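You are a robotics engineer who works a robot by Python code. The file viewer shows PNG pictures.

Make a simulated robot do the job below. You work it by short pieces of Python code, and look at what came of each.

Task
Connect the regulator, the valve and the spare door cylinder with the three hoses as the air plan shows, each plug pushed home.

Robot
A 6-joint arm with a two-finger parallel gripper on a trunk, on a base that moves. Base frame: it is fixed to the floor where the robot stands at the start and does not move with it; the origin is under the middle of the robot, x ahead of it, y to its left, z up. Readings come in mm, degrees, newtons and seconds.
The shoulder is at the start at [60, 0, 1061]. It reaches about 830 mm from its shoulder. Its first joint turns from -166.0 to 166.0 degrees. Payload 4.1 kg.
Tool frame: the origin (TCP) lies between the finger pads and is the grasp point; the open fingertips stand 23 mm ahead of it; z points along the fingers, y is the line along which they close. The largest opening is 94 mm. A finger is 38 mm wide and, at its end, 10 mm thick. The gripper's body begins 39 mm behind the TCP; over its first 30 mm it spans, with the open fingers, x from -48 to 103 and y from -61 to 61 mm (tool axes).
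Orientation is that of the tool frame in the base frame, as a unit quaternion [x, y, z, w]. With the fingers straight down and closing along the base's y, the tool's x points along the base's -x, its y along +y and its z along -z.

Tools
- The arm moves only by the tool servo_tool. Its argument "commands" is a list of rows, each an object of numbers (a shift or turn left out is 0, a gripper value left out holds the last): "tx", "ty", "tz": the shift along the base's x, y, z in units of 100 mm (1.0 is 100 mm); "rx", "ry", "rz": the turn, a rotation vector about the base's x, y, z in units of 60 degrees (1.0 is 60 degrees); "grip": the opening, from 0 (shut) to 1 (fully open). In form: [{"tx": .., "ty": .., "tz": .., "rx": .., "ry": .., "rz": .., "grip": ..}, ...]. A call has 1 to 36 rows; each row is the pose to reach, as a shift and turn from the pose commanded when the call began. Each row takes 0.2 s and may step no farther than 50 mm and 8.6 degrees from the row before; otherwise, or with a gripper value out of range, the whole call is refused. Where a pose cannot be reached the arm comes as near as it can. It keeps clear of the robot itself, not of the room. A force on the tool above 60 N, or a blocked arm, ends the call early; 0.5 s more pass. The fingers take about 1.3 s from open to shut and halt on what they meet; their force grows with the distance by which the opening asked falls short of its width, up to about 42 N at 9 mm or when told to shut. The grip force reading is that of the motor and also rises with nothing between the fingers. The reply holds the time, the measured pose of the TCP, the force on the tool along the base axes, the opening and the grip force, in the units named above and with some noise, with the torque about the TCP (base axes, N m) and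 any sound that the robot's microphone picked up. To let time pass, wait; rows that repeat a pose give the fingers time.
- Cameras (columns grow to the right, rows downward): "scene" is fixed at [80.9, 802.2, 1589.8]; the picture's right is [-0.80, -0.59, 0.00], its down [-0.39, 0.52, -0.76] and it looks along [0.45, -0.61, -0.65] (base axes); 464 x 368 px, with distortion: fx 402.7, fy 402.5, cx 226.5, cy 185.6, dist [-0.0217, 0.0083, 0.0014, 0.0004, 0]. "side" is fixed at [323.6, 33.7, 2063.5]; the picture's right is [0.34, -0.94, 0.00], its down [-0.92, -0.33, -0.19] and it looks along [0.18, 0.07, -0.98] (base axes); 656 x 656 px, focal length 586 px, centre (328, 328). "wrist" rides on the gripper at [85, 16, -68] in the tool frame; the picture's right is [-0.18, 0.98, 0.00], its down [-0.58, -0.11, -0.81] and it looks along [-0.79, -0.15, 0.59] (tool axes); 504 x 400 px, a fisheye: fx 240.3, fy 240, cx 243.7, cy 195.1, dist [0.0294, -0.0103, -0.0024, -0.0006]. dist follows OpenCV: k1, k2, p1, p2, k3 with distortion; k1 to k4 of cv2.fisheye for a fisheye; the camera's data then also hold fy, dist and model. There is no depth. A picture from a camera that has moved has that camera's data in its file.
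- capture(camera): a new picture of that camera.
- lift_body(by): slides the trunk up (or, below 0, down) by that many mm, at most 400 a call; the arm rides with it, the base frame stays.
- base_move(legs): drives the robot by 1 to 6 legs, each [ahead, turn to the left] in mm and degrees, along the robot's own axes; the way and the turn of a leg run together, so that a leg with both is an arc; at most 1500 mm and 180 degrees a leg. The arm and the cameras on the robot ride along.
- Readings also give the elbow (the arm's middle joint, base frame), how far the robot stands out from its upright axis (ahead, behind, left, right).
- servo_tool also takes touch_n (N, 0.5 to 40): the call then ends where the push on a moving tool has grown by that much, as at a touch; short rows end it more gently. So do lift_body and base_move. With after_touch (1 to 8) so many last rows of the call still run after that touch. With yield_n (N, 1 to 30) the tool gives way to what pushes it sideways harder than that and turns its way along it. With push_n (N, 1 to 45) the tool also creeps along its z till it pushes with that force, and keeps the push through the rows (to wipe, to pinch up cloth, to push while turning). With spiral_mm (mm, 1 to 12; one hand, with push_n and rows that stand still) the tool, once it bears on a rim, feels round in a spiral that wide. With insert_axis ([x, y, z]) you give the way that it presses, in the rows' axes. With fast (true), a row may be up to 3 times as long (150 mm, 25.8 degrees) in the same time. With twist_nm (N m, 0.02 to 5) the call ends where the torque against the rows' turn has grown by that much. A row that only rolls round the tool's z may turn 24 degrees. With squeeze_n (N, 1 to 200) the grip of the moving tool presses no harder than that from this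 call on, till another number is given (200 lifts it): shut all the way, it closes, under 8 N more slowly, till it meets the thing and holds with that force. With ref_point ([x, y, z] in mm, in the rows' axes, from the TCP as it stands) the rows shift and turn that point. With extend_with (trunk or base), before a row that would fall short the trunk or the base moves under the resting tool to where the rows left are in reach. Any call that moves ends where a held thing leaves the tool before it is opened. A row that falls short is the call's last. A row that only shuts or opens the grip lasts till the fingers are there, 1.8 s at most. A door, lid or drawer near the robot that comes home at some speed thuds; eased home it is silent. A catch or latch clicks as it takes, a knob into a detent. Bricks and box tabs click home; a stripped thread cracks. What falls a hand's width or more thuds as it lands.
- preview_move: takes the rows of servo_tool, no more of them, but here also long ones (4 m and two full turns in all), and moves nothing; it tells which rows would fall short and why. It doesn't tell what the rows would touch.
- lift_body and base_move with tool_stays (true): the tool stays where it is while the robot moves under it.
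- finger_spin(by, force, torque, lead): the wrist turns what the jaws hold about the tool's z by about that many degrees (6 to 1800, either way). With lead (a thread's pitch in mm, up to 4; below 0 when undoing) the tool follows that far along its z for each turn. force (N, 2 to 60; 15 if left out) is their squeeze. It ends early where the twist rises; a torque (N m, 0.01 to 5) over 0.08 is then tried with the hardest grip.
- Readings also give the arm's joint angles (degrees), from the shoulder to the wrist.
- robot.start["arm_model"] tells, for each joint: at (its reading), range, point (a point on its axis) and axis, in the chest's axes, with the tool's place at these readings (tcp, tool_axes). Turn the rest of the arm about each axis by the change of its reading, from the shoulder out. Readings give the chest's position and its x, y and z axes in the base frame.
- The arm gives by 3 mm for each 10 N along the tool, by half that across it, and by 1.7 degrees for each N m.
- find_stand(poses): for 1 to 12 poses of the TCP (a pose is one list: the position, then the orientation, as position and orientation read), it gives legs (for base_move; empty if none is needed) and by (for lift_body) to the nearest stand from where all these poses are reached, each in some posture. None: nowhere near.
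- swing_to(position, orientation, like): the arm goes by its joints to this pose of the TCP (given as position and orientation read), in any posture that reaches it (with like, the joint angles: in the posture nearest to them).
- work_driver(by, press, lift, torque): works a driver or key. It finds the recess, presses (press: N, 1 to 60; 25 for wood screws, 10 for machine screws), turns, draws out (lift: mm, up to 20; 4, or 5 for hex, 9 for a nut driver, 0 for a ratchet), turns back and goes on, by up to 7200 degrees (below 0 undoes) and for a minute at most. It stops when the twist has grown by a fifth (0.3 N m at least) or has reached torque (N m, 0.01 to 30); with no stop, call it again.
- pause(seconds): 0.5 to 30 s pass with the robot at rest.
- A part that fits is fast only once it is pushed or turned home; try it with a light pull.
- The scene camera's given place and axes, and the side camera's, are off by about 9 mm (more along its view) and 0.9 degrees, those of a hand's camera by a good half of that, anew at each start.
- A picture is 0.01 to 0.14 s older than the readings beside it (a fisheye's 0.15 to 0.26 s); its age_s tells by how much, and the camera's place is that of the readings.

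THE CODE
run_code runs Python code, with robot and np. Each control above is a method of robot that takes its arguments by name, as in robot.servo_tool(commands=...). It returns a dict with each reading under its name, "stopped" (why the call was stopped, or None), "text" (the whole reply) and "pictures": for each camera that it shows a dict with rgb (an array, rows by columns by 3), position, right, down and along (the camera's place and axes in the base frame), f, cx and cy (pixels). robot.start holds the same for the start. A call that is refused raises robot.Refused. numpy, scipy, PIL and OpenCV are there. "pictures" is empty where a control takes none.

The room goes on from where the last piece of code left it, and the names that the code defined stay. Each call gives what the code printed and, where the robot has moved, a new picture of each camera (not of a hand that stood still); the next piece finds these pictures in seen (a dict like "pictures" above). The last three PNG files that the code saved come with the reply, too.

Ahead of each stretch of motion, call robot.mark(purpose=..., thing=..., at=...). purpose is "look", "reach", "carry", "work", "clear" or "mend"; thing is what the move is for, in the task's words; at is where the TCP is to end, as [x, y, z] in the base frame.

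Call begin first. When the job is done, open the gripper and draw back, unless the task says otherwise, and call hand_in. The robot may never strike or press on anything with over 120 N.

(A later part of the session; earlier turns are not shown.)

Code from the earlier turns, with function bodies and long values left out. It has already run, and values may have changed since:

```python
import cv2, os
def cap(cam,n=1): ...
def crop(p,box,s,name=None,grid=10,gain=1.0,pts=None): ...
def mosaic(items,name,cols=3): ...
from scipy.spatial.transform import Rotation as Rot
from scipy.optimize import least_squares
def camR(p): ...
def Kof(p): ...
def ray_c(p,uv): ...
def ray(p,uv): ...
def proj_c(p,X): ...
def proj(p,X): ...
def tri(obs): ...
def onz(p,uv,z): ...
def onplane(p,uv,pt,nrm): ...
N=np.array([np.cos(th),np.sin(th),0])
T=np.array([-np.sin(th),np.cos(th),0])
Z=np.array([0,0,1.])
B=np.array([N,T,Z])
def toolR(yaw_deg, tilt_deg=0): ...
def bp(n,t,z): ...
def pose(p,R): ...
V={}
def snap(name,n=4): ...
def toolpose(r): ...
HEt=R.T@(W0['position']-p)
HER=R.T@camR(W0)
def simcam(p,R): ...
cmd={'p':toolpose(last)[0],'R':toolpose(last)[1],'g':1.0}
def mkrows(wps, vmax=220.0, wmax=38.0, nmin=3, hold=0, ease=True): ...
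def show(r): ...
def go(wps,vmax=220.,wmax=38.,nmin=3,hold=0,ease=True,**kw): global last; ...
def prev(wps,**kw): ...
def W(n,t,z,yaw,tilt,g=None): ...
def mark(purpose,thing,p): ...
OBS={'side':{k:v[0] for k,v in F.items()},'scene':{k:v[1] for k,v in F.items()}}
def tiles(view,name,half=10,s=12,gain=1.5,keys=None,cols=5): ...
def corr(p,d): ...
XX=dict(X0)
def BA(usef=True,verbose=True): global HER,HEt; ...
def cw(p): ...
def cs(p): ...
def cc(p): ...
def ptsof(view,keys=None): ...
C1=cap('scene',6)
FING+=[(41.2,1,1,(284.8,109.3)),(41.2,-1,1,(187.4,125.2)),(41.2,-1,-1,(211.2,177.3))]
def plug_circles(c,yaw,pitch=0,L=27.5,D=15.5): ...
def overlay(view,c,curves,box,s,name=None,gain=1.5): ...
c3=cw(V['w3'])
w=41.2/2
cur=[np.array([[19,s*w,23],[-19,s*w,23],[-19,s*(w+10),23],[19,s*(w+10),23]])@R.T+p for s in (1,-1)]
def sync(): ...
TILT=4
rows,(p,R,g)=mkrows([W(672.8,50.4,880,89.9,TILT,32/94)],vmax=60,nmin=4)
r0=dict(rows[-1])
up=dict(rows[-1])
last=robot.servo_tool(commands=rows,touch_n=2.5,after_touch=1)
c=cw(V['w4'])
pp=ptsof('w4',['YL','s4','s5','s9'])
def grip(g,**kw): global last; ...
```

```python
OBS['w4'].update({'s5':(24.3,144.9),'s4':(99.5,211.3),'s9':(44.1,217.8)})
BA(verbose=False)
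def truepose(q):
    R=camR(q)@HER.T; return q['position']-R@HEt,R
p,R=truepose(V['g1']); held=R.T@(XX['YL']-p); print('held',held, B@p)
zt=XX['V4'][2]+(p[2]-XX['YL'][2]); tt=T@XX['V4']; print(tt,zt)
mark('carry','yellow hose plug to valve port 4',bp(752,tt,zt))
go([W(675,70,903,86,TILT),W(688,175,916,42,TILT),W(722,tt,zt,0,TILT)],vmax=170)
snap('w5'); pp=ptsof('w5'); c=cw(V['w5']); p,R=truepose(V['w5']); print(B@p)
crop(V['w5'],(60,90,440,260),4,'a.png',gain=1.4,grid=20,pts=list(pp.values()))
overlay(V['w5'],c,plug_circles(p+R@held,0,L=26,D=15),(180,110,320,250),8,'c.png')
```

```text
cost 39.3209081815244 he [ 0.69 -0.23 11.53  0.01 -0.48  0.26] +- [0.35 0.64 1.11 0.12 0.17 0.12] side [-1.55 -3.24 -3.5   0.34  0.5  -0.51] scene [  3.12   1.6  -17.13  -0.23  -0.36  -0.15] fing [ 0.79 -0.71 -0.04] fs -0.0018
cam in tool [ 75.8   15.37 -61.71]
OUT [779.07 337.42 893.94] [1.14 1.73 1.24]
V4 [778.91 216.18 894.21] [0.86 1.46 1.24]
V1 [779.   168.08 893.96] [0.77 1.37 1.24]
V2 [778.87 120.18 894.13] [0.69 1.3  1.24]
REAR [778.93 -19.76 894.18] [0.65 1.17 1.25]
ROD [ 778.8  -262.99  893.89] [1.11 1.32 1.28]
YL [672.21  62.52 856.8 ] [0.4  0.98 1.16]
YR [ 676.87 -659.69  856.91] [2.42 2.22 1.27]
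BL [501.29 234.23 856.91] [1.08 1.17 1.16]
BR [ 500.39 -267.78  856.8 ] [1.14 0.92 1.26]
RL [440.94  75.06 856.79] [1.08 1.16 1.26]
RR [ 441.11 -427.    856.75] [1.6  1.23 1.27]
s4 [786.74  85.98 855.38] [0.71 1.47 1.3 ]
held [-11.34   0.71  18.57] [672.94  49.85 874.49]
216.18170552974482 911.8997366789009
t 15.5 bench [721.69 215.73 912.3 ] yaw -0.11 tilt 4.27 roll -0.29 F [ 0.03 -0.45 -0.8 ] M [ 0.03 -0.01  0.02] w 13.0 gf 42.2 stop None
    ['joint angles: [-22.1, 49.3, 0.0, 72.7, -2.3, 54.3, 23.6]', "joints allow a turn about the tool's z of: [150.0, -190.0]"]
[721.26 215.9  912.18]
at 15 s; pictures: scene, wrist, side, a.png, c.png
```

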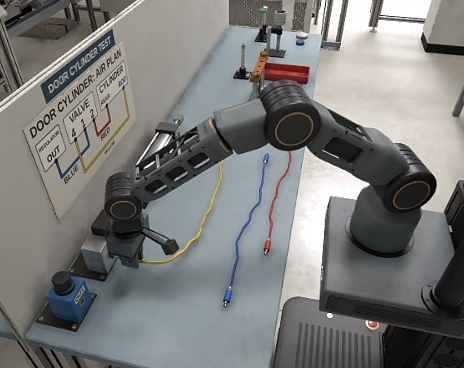

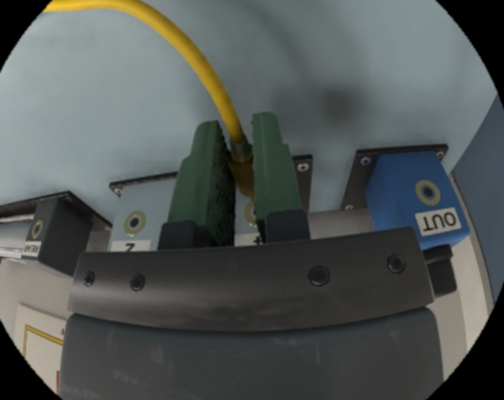

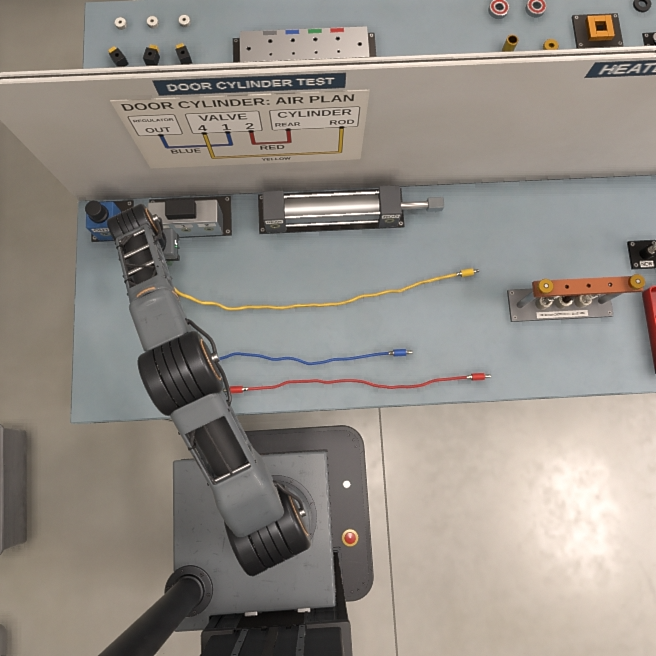

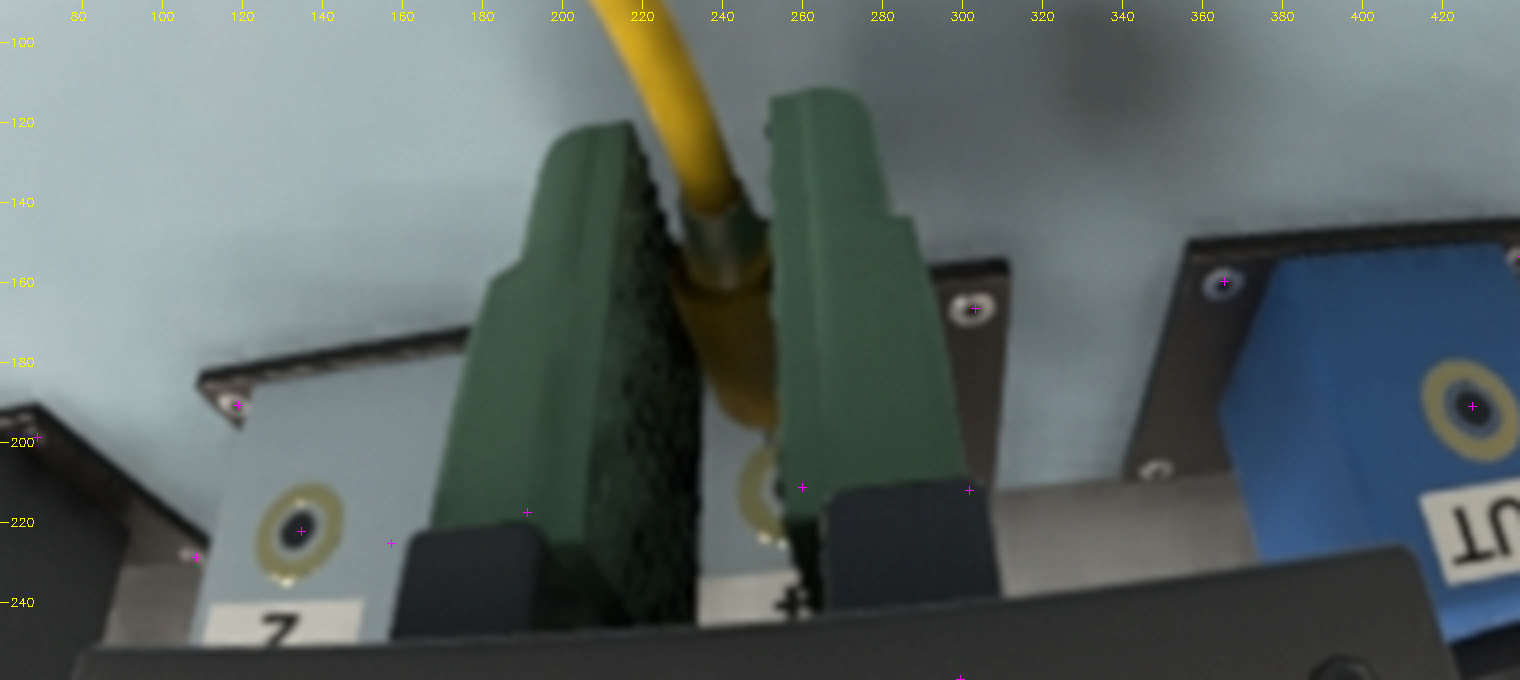

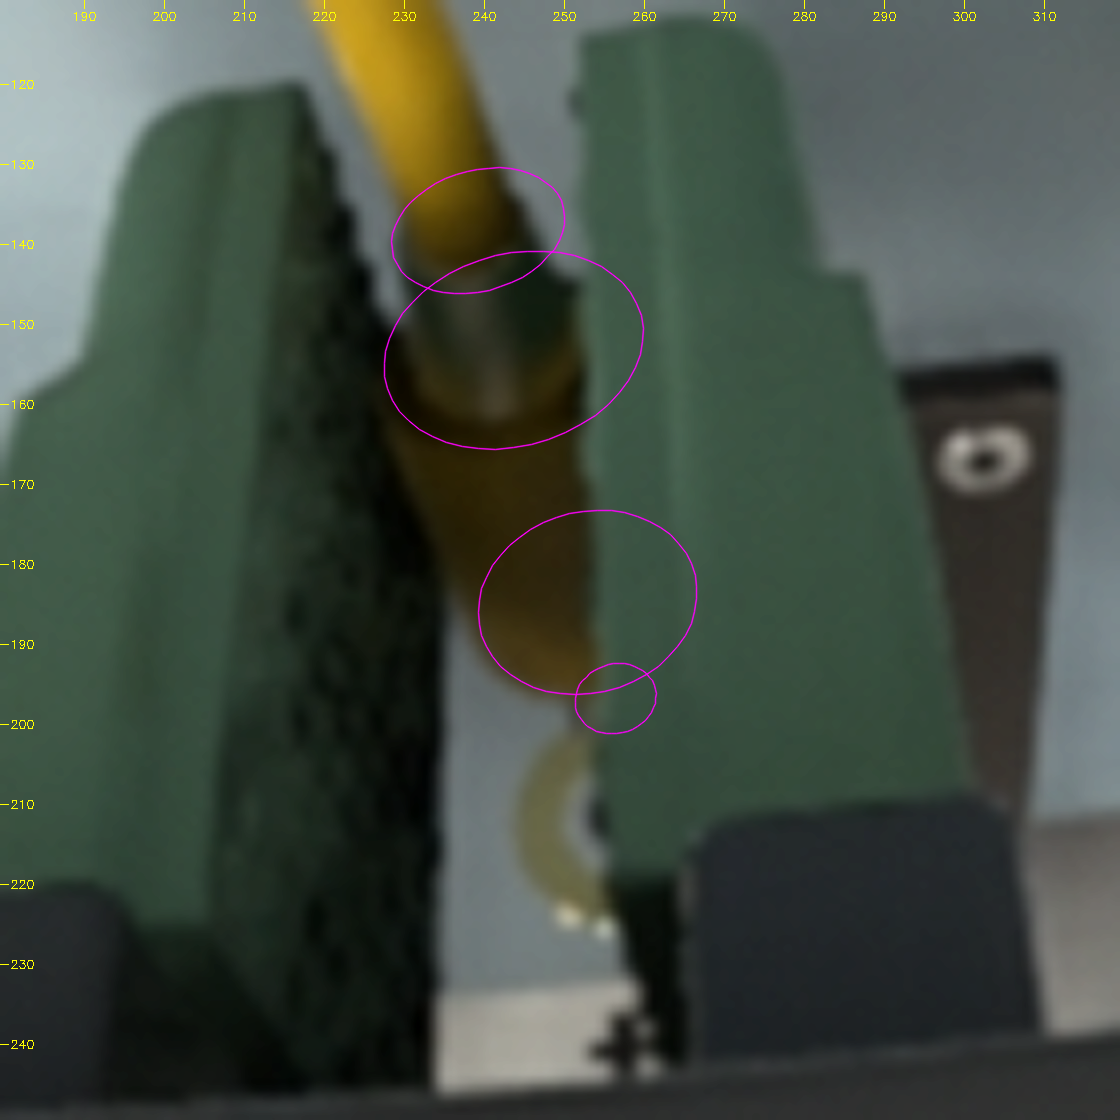

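```python
def ring(X,r):
    ph=np.linspace(0,2*np.pi,48,endpoint=False); return X+r*(np.outer(np.cos(ph),T)+np.outer(np.sin(ph),Z))
from scipy.ndimage import map_coordinates, gaussian_filter
def fitring(view,k,arc=None,r0=10.,fixr=None):
    q=V[view]; c=cw(q); im=q['rgb'].astype(float)
    ye=gaussian_filter((im[...,0]+im[...,1])/2-im[...,2],0.5)
    X=XX[k]; pts=[]
    for a in np.radians(np.arange(0,360,6) if arc is None else np.arange(arc[0],arc[1],4)):
        rs=np.arange(r0-2.5,r0+3,0.1); d=np.cos(a)*T+np.sin(a)*Z
        uv=proj(c,X+np.outer(rs,d)); v=map_coordinates(ye,[uv[:,1],uv[:,0]],order=3,mode='nearest')
        g=np.gradient(v); i=np.argmin(g); w=np.clip(-g+0.5*g[i],0,None)
        if v[:25].max()-v[-5:].mean()>10: rr=(w*rs).sum()/w.sum(); pts.append([rr*np.cos(a),rr*np.sin(a)])
    pts=np.array(pts)
    s=least_squares(lambda x:np.r_[np.hypot(*(pts-x[:2]).T)-x[2],(x[2]-fixr)*30 if fixr else 0],[0,0,r0],loss='soft_l1',f_scale=0.3)
    Xn=X+s.x[0]*T+s.x[1]*Z; uv=proj(c,Xn)[0]; print(view,k,'n',len(pts),'dt,dz,r',s.x,'rms %.2f'%np.std(s.fun),uv)
    return tuple(uv),Xn,s.x[2]
a=fitring('w5','V2'); b=fitring('w5','OUT'); RR_=(a[2]+b[2])/2; d=fitring('w5','V4',arc=(125,240),fixr=RR_)
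c=cw(V['w5'])
mosaic([overlay(V['w5'],c,[ring(f[1],f[2]),ring(f[1],3)],(f[0][0]-20,f[0][1]-20,f[0][0]+20,f[0][1]+20),12) for f in (a,b,d)],'a.png')
OBS['w5']={'V2':a[0],'OUT':b[0],'V4':d[0],'s3':(302.3,167.0),'s2':(365,160.3),'s4':(117.6,190.6),'REAR':(37.5,229.5)}
FING+=[(13.1,1,1,(252.2,114.2)),(13.1,-1,1,(217.0,119.8))]
tiles('w5','b.png',half=14,cols=4)
```

```text
w5 V2 n 60 dt,dz,r [-0.92 -0.11 10.42] rms 0.18 [134.03 222.43]
w5 OUT n 60 dt,dz,r [-0.23  0.54 10.42] rms 0.06 [427.62 191.8 ]
w5 V4 n 29 dt,dz,r [-0.43  0.04 10.42] rms 0.18 [259.51 211.43]
at 15 s; pictures: a.png, b.png
```

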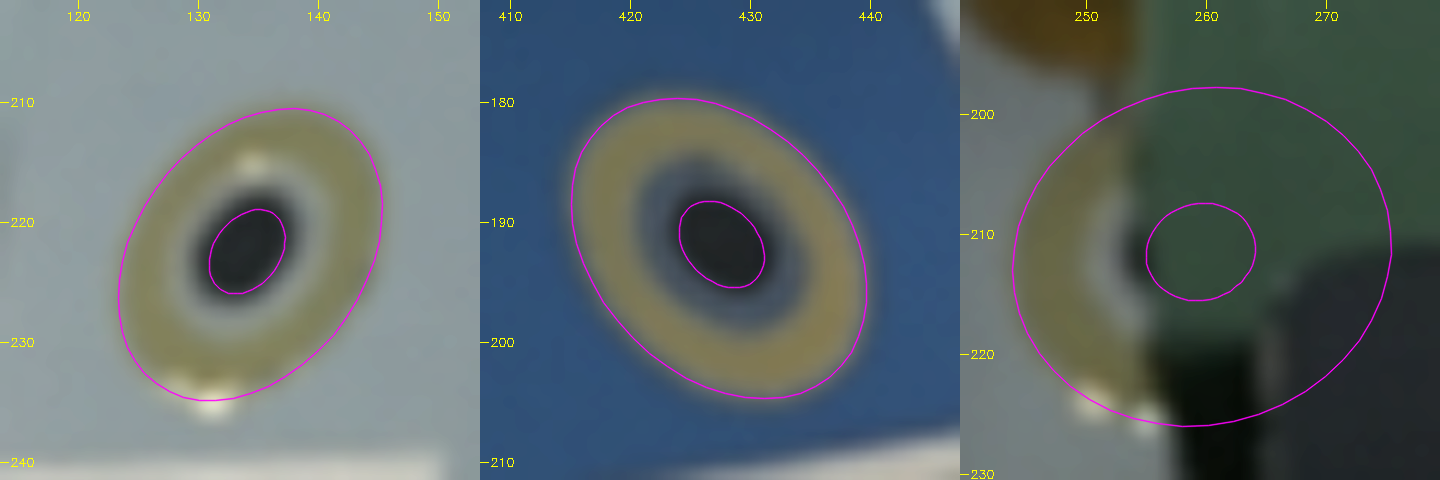

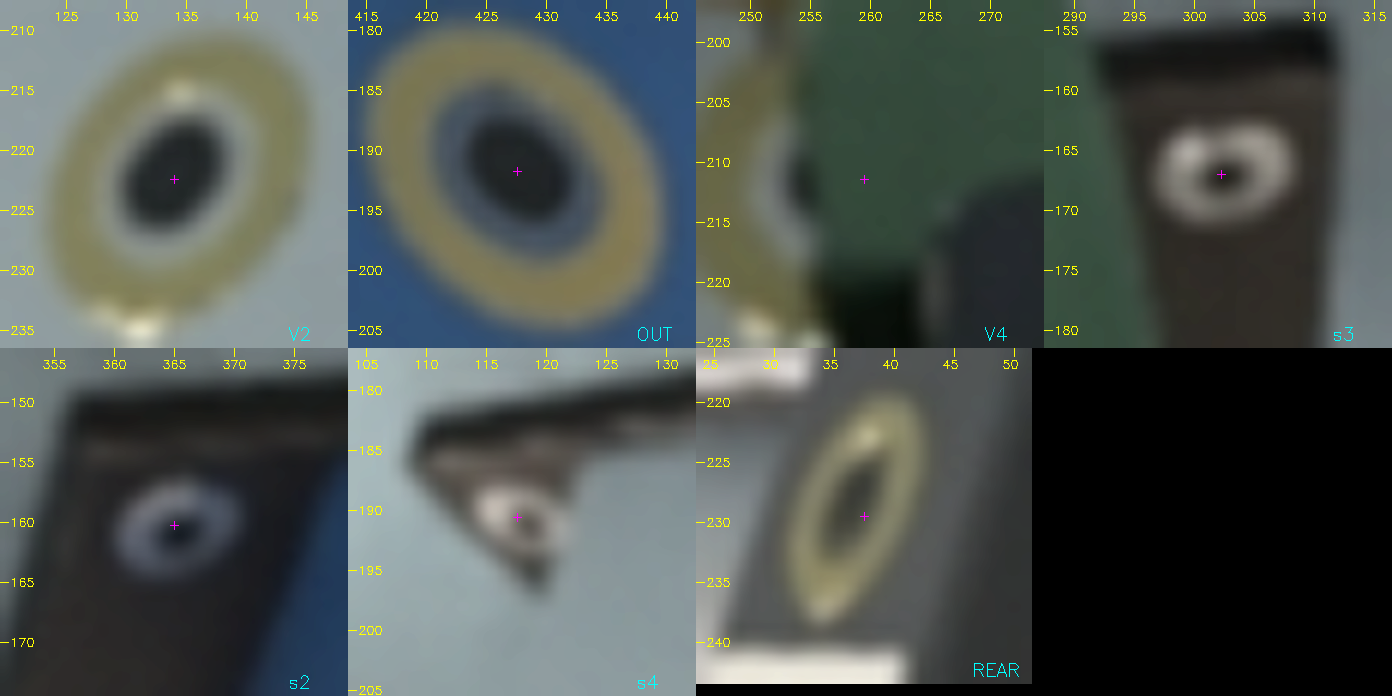

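```python
OBS['w5'].update({'REAR':(36.7,228.9),'s2':(365.2,160.7),'s4':(118,190.8),'V2':(133.9,222.2),'OUT':(427.7,191.6)})
BA(verbose=False)
p,R=truepose(V['g1']); held=R.T@(XX['YL']-p); held[1]=0; ax_t=R.T@T; ax_t[1]=0; print(held,ax_t)
p,R=truepose(V['w5']); tip=p+R@(held+ax_t*26); print('tcp',B@p,'tip',B@tip,'port-tip',B@(XX['V4']-tip))
dlt=B@(XX['V4']-tip)
mark('work','yellow hose plug into valve port 4',p+XX['V4']-tip+13*N)
def feed(dlt,depth=11,touch=8):
    global last
    rows=[]
    pre=dlt[0]-3; k=max(2,int(np.ceil(pre/5)))
    for i in range(1,k+1):
        f=min(1,i/max(1,k-1)); rows.append(bp(pre*i/k,dlt[1]*f,dlt[2]*f))
    k=int(np.ceil((depth+3)/2))
    for i in range(1,k+1): rows.append(bp(pre+(depth+3)*i/k,dlt[1],dlt[2]))
    last=robot.servo_tool(commands=[dict(tx=float(v[0]/100),ty=float(v[1]/100),tz=float(v[2]/100)) for v in rows],touch_n=touch)
    sync(); show(last)
feed(dlt)
snap('i1'); p,R=truepose(V['i1']); print('port-tip',B@(XX['V4']-(p+R@(held+ax_t*26))))
overlay(V['i1'],cw(V['i1']),plug_circles(p+R@held,0,L=26,D=15)+[ring(XX['V4'],10.4)],(180,110,320,250),8,'c.png')
```

```text
cost 42.18786142037388 he [ 0.57 -0.2  11.23 -0.02 -0.4   0.18] +- [0.24 0.61 0.73 0.1  0.1  0.09] side [-1.31 -3.18 -2.22  0.35  0.49 -0.57] scene [  4.2    1.85 -15.53  -0.2   -0.42  -0.15] fing [ 0.92 -0.69 -0.03] fs -0.0009
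cam in tool [ 76.1   15.3  -61.91]
OUT [778.2  337.07 894.54] [0.64 0.74 0.85]
V4 [778.21 216.03 894.67] [0.56 0.44 0.85]
V1 [778.34 167.9  894.47] [0.51 0.57 0.89]
V2 [778.24 120.08 894.51] [0.46 0.44 0.85]
REAR [778.34 -19.75 894.82] [0.45 0.59 0.89]
ROD [ 778.61 -262.43  894.45] [0.84 0.82 0.94]
YL [672.11  62.43 857.07] [0.34 0.63 0.9 ]
YR [ 677.29 -658.92  857.19] [1.98 1.9  1.06]
BL [501.07 233.69 857.18] [0.79 0.88 0.93]
BR [ 500.67 -267.7   857.08] [0.99 0.81 1.05]
RL [440.97  74.7  857.06] [0.99 1.04 1.05]
RR [ 441.67 -426.85  857.03] [1.31 1.1  1.06]
s4 [786.15  85.79 856.01] [0.43 0.57 0.86]
[-11.21   0.    18.31] [-1.    0.    0.07]
tcp [721.32 215.87 912.2 ] tip [759.84 215.74 894.77] port-tip [18.37  0.29 -0.09]
t 18.5 bench [748.36 215.46 911.1 ] yaw 0.12 tilt 3.68 roll -0.30 F [-0.6   0.37  0.6 ] M [ 0.02 -0.01  0.  ] w 13.0 gf 41.8 stop stopped in row 11: the force on the tool changed by as much as was asked; the commanded pose now lies on the row's line, as far along as the tool got
    ['joint angles: [-21.1, 54.7, 0.0, 62.6, -1.9, 59.3, 22.2]', "joints allow a turn about the tool's z of: [150.0, -190.0]", "stopped in row 11: the force on the tool changed by as much as was asked; the commanded pose now lies on the row's line, as far along as the tool got"]
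port-tip [-7.71 -0.69  0.52]
at 18 s; pictures: scene, wrist, side, c.png
```

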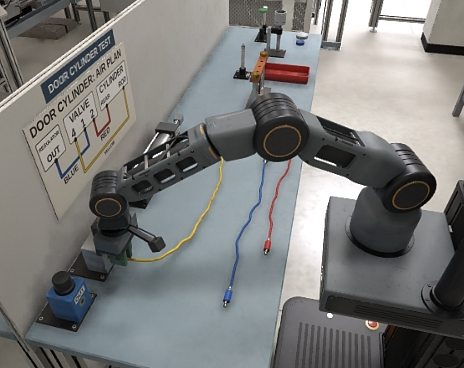

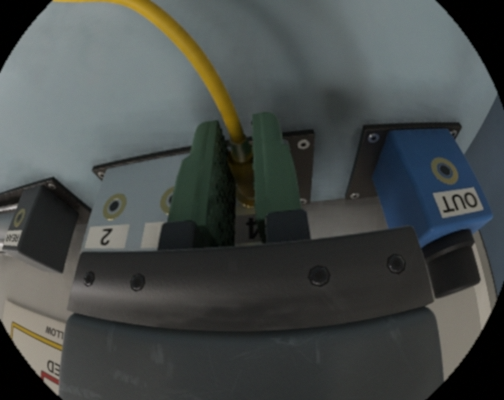

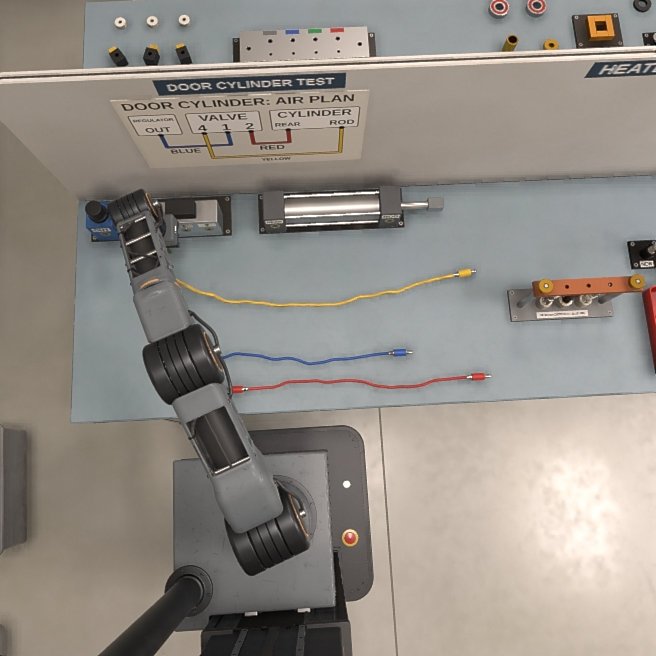

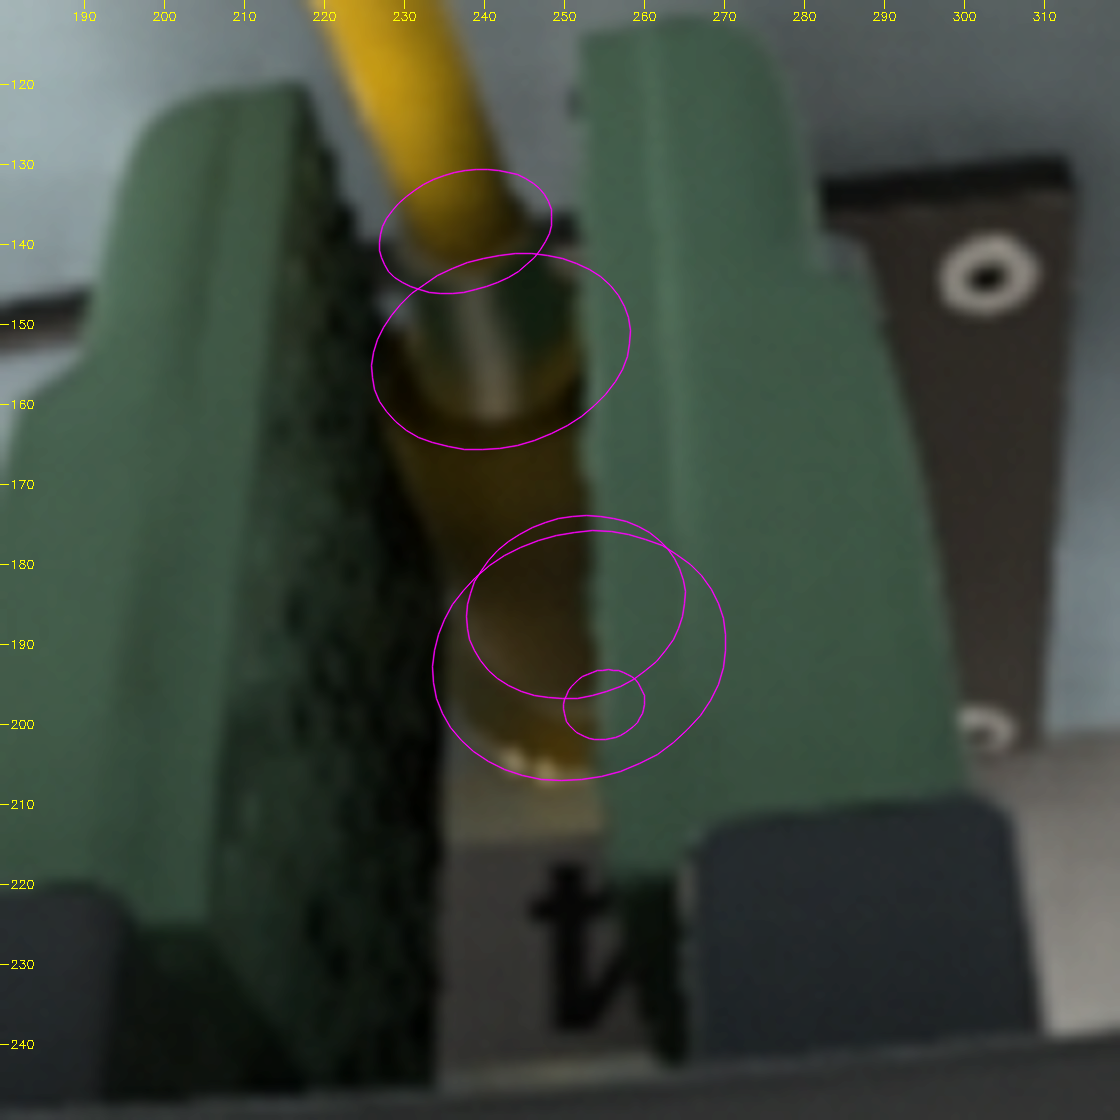

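```python
def along(d,step=1.5,hold=0,**kw):
    global last
    k=int(np.ceil(abs(d)/step)); rows=[N*d*i/k for i in range(1,k+1)]; rows+=[rows[-1]]*hold
    last=robot.servo_tool(commands=[dict(tx=float(v[0]/100),ty=float(v[1]/100),tz=float(v[2]/100)) for v in rows],**kw)
    sync(); show(last)
def look_in(name,port,out='c.png'):
    snap(name); p,R=truepose(V[name]); print('tcp',B@p,'port-tip',B@(XX[port]-(p+R@(held+ax_t*26))))
    return overlay(V[name],cw(V[name]),plug_circles(p+R@held,0,L=26,D=15)[:2]+[ring(XX[port],10.4)],(200,120,300,230),8,out,gain=2.2)
along(10,touch_n=32)
look_in('i2','V4');
```

```text
t 20.2 bench [753.74 216.08 911.5 ] yaw 0.37 tilt 3.60 roll -0.17 F [-11.57   1.71  -0.5 ] M [0.   0.21 0.04] w 13.0 gf 42.1 stop None
    ['joint angles: [-20.7, 56.1, 0.0, 60.2, -1.7, 60.6, 21.5]', "joints allow a turn about the tool's z of: [150.0, -190.0]", 'heard: snap']
tcp [754.48 215.79 912.37] port-tip [-14.6    0.16   0.14]
at 20 s; pictures: scene, wrist, side, c.png
```

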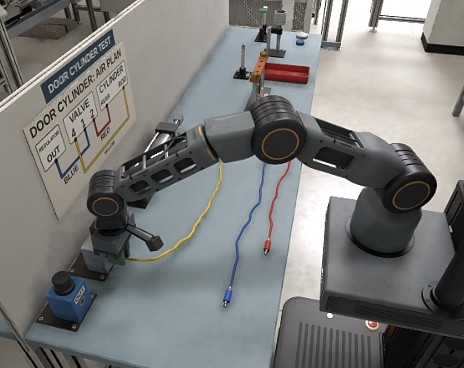

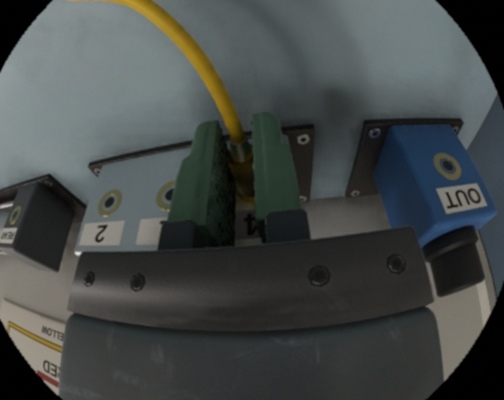

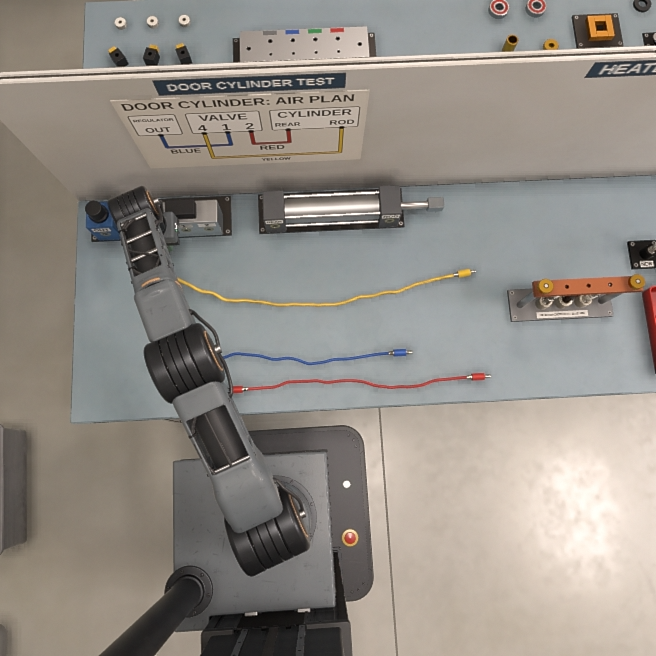

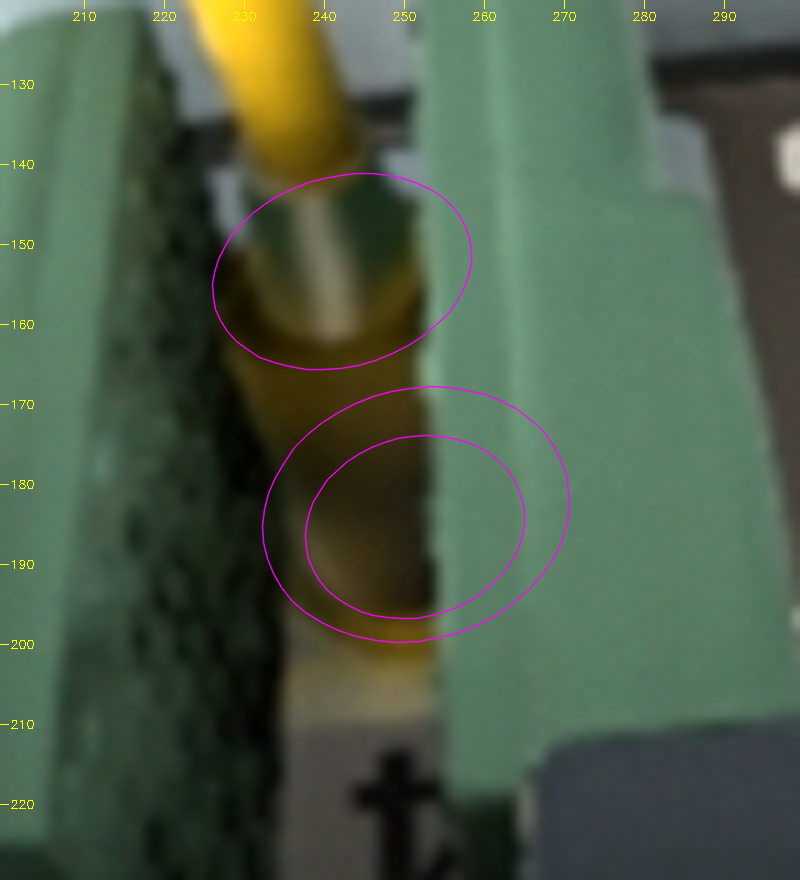

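```python
along(-6.5,step=2.2,hold=2,touch_n=22)
look_in('i3','V4');
S2=cap('side',6); C2=cap('scene',6)
crop(S2,(440,255,490,290),14,'a.png',grid=5)
```

```text
t 21.4 bench [753.56 216.16 911.2 ] yaw 0.37 tilt 4.32 roll -0.08 F [ 5.11  2.26 -4.1 ] M [ 0.05 -0.01  0.08] w 13.0 gf 42.1 stop None
    ['mean force: [3.78, 4.43, -3.95]', 'joint angles: [-20.9, 55.2, 0.0, 61.7, -1.9, 59.2, 21.8]', "joints allow a turn about the tool's z of: [150.0, -190.0]"]
tcp [753.97 216.03 911.6 ] port-tip [-14.27  -0.04   0.54]
at 21 s; pictures: scene, wrist, side, c.png, a.png
```

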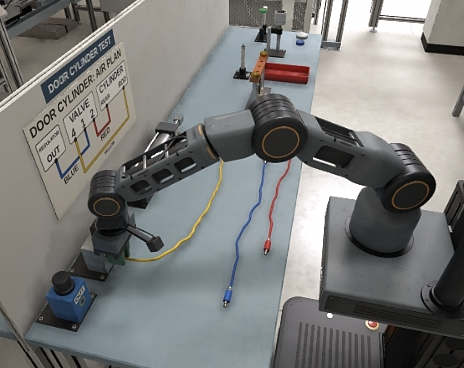

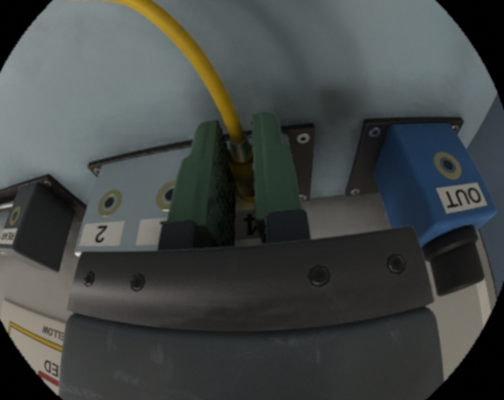

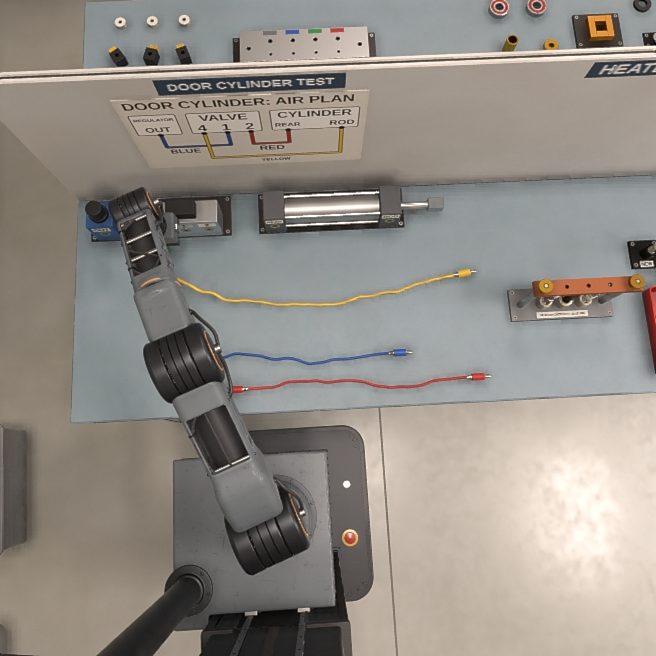

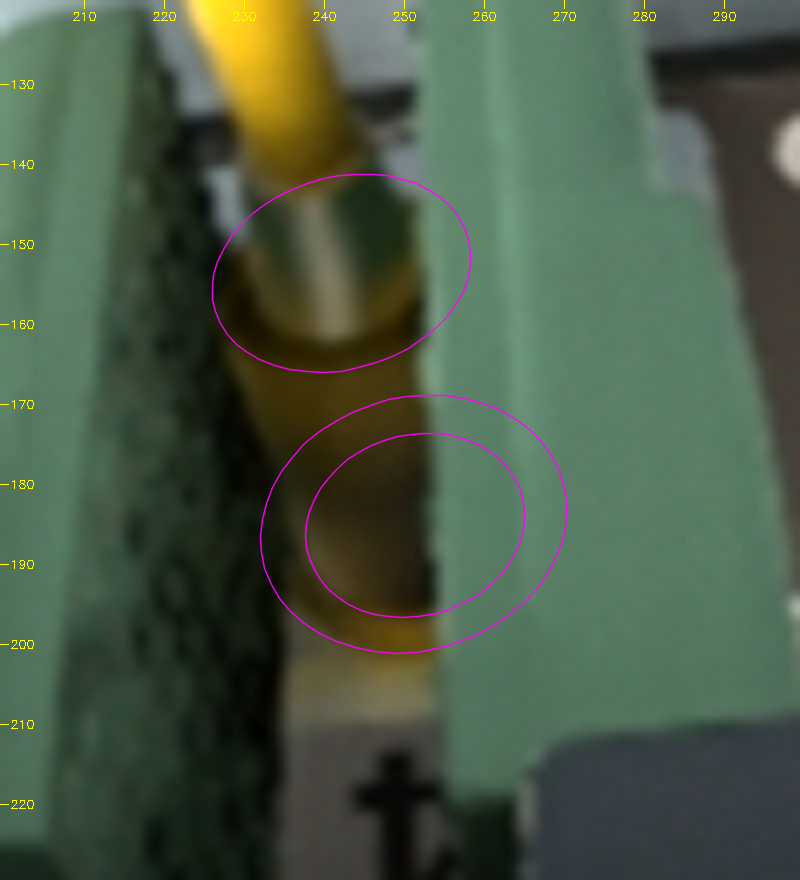

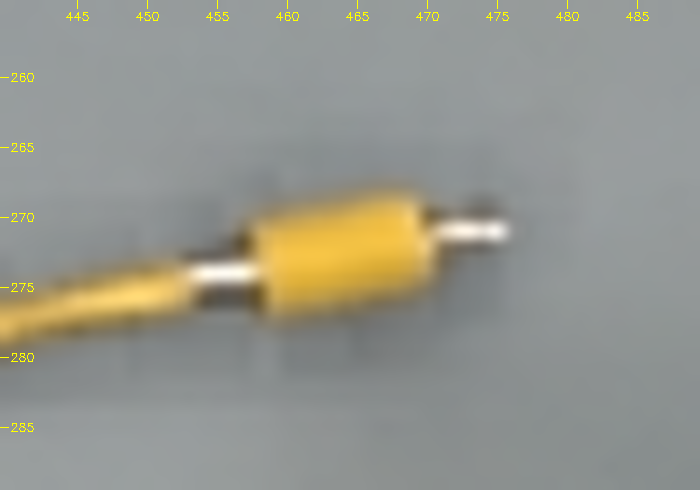

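```python
ZP=857.1
def sideplug(S,c,a,b):
    s=cs(S); X=onz(s,c,ZP); d=B@(onz(s,b,ZP)-onz(s,a,ZP)); yaw=np.degrees(np.arctan2(d[1],d[0])); print('plug',B@X,'yaw',yaw); return X,yaw
def fdir(yaw): return bp(np.cos(np.radians(yaw)),np.sin(np.radians(yaw)),0)
def graspP(X,yaw,tilt,out=5.,clear=1.0):
    t=np.radians(tilt); p=X+fdir(yaw)*(13-out-(19*np.cos(t)+23*np.sin(t))); p[2]=849.2+clear+23*np.cos(t)+19*np.sin(t); return p
X,yaw=sideplug(S2,(463.7,272.7),(453,274.7),(476,270.6))
gp=graspP(X,yaw,TILT); n,t,z=B@gp
wps=[W(735,212,950,0,TILT,34/94),W(690,60,975,-18,TILT,34/94),W(n,t+45,950,yaw+6,TILT,38/94),W(n,t,z+30,yaw,TILT,38/94)]
prev(wps+[W(n,t,z,yaw,TILT)],vmax=200)
print(np.linalg.norm(gp-177*toolR(23.3+yaw,TILT)[:,2]-np.array([171,73,1061])))
```

```text
plug [ 665.8  -419.92  857.1 ] yaw -82.46725628968407
24 every row is in reach
618.8622554032082
at 21 s; pictures: scene, wrist, side
```

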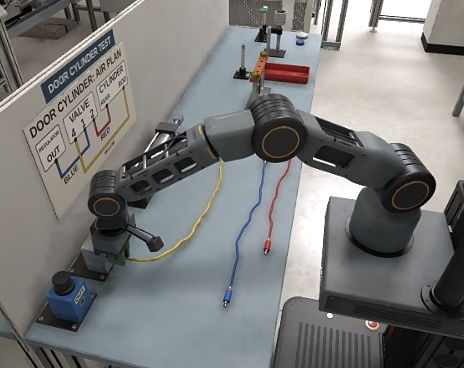

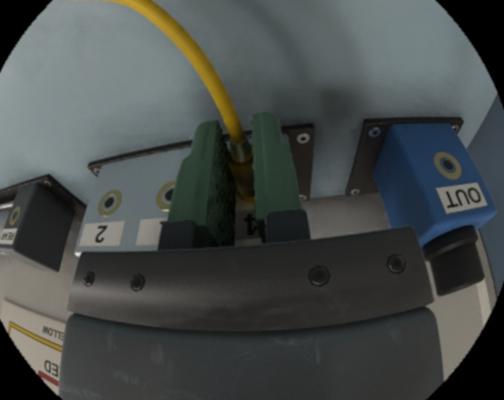

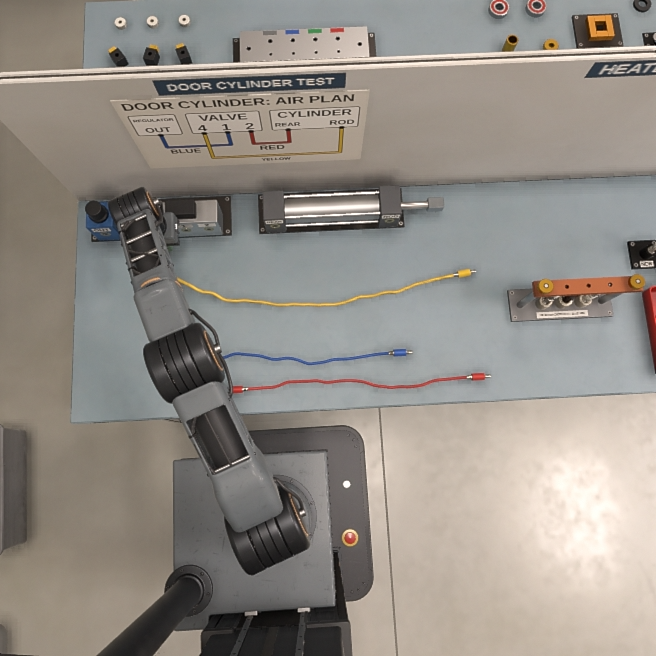

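```python
def release(thing,dn=-14,dt=0,dz=34,g=32/94,yaw=0):
    global last
    n,t,z=B@cmd['p']; w=(bp(n+dn,t+dt,z+dz),Rot.from_rotvec([0,0,np.radians(yaw)]).as_matrix()@cmd['R'],g); mark('clear',thing,w[0])
    cmd['g']=g; rows,(p,R,g)=mkrows([w],vmax=110)
    last=robot.servo_tool(commands=[{'grip':float(g)}]+rows); cmd.update(R=R,g=g); sync(); show(last)
release('yellow hose plug in valve port 4')
snap('r1'); crop(V['r1'],(150,40,330,220),5,'a.png',gain=1.5)
mark('reach','yellow hose, right plug',gp)
go(wps[1:],vmax=205); sync()
snap('w6'); c=cw(V['w6'])
overlay(V['w6'],c,plug_circles(X,yaw,L=26,D=15),(200,80,290,180),10,'c.png')
```

```text
t 24.2 bench [739.81 216.86 945.5 ] yaw 0.26 tilt 4.32 roll -0.08 F [-0.6   0.37 -0.9 ] M [-0.02 -0.01  0.01] w 32.2 gf 0.1 stop None
    ['joint angles: [-21.5, 49.7, 0.0, 65.6, -2.0, 60.7, 22.6]', "joints allow a turn about the tool's z of: [150.0, -190.0]"]
t 29.1 bench [ 662.52 -408.58  904.5 ] yaw -82.19 tilt 3.87 roll -0.32 F [ 0.59 -0.15  0.1 ] M [-0.02 -0.    0.03] w 38.1 gf 0.0 stop None
    ['joint angles: [40.2, 62.6, 0.0, 49.0, -3.2, 65.7, 43.6]', "joints allow a turn about the tool's z of: [120.0, -210.0]"]
at 29 s; pictures: scene, wrist, side, a.png, c.png
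```

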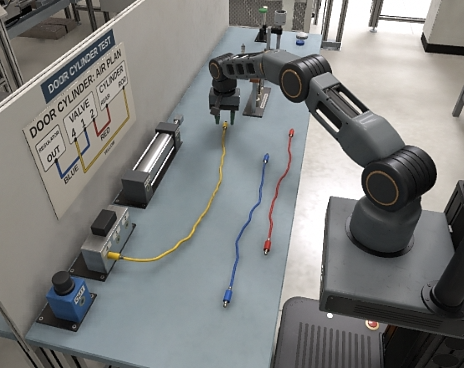

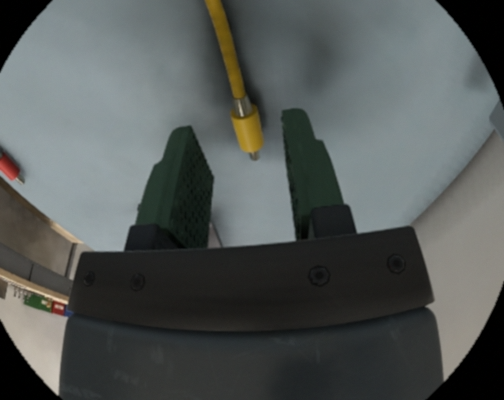

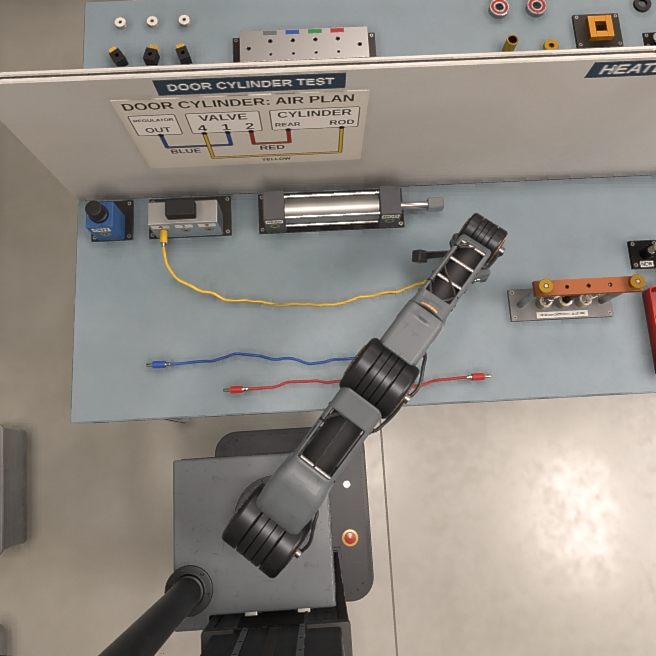

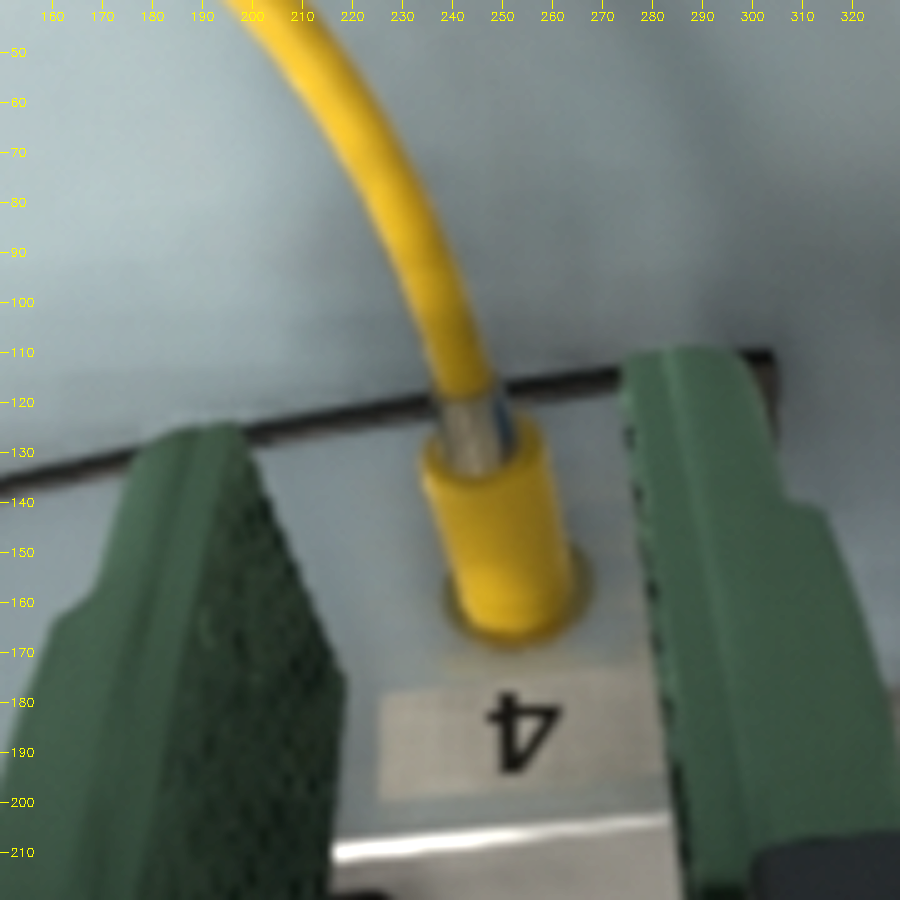

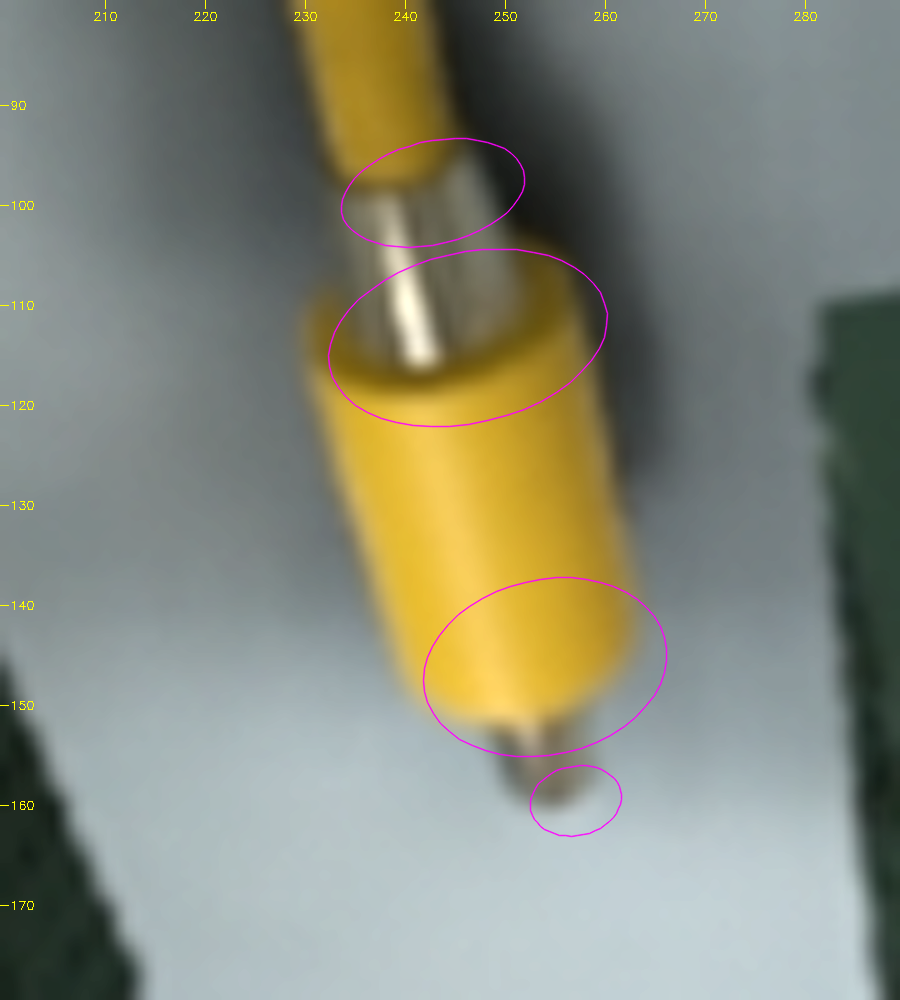

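```python
def chroma(im,col):
    im=im.astype(float); r,g,b=im[...,0],im[...,1],im[...,2]
    return gaussian_filter({'y':r-b,'b':b-(r+g)/2,'r':r-(g+b)/2}[col],0.5)
from scipy.spatial import ConvexHull
def silh(c,X,yaw,D=15):
    cu=plug_circles(X,yaw,L=26,D=D); q=proj(c,np.r_[cu[0],cu[1]]); return q[ConvexHull(q).vertices]
def fitplug(view,X,yaw,col,out='c.png'):
    q=V[view]; c=cw(q); ch=chroma(q['rgb'],col); x=np.r_[(B@X)[:2],yaw,15.3]
    for it,rng in enumerate((7,4,3)):
        Xc=bp(x[0],x[1],X[2]); H=silh(c,Xc,x[2],x[3]); H2=np.r_[H,H[:1]]; L=np.r_[0,np.cumsum(np.linalg.norm(np.diff(H2,axis=0),axis=1))]
        s=np.arange(0,L[-1],1.); P_=np.c_[np.interp(s,L,H2[:,0]),np.interp(s,L,H2[:,1])]
        tg=np.roll(P_,-1,0)-np.roll(P_,1,0); nr=np.c_[tg[:,1],-tg[:,0]]; nr/=np.linalg.norm(nr,axis=1,keepdims=True)
        if np.sum(nr*(P_-P_.mean(0)))<0: nr=-nr
        a=proj(c,[Xc-13*fdir(x[2]),Xc+13*fdir(x[2])]); d=(a[1]-a[0])/np.linalg.norm(a[1]-a[0]); E=[]
        for p_,n_ in zip(P_,nr):
            if np.dot(p_-a[0],d)<4: continue
            rs=np.arange(-rng,rng,0.2); uv=p_+np.outer(rs,n_); v=map_coordinates(ch,[uv[:,1],uv[:,0]],order=1); g=np.gradient(v); i=np.argmin(g)
            if v.max()-v.min()>20 and g[i]<0: w=np.clip(-g+0.5*g[i],0,None); E.append(p_+n_*(w*rs).sum()/w.sum())
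        def res(x):
            H=silh(c,bp(x[0],x[1],X[2]),x[2],x[3]).astype(np.float32)
            return np.r_[[cv2.pointPolygonTest(H,(float(e[0]),float(e[1])),True) for e in E],(x[3]-15.3)*1]
        sol=least_squares(lambda d:res(x+d-1),np.ones(4),loss='soft_l1',f_scale=0.4,diff_step=0.02); x=x+sol.x-1
    Xc=bp(x[0],x[1],X[2]); print('fit',x,'rms %.2f'%np.std(sol.fun),len(E))
    u=proj(c,Xc)[0]; overlay(q,c,plug_circles(Xc,x[2],L=26,D=x[3]),(u[0]-45,u[1]-50,u[0]+45,u[1]+50),8,out)
    return Xc,x[2]
fitplug('w3',XX['YL'],90,'y','a.png'); fitplug('w4',XX['YL'],90,'y','b.png'); print(B@XX['YL'])
X,yaw=fitplug('w6',X,yaw,'y')
```

```text
fit [672.27  61.52  90.61  14.23] rms 0.14 90
fit [672.35  62.85  89.87  14.66] rms 0.13 97
[672.11  62.43 857.07]
fit [ 664.2  -417.23  -82.45   14.31] rms 0.18 95
at 29 s; pictures: a.png, b.png, c.png
```

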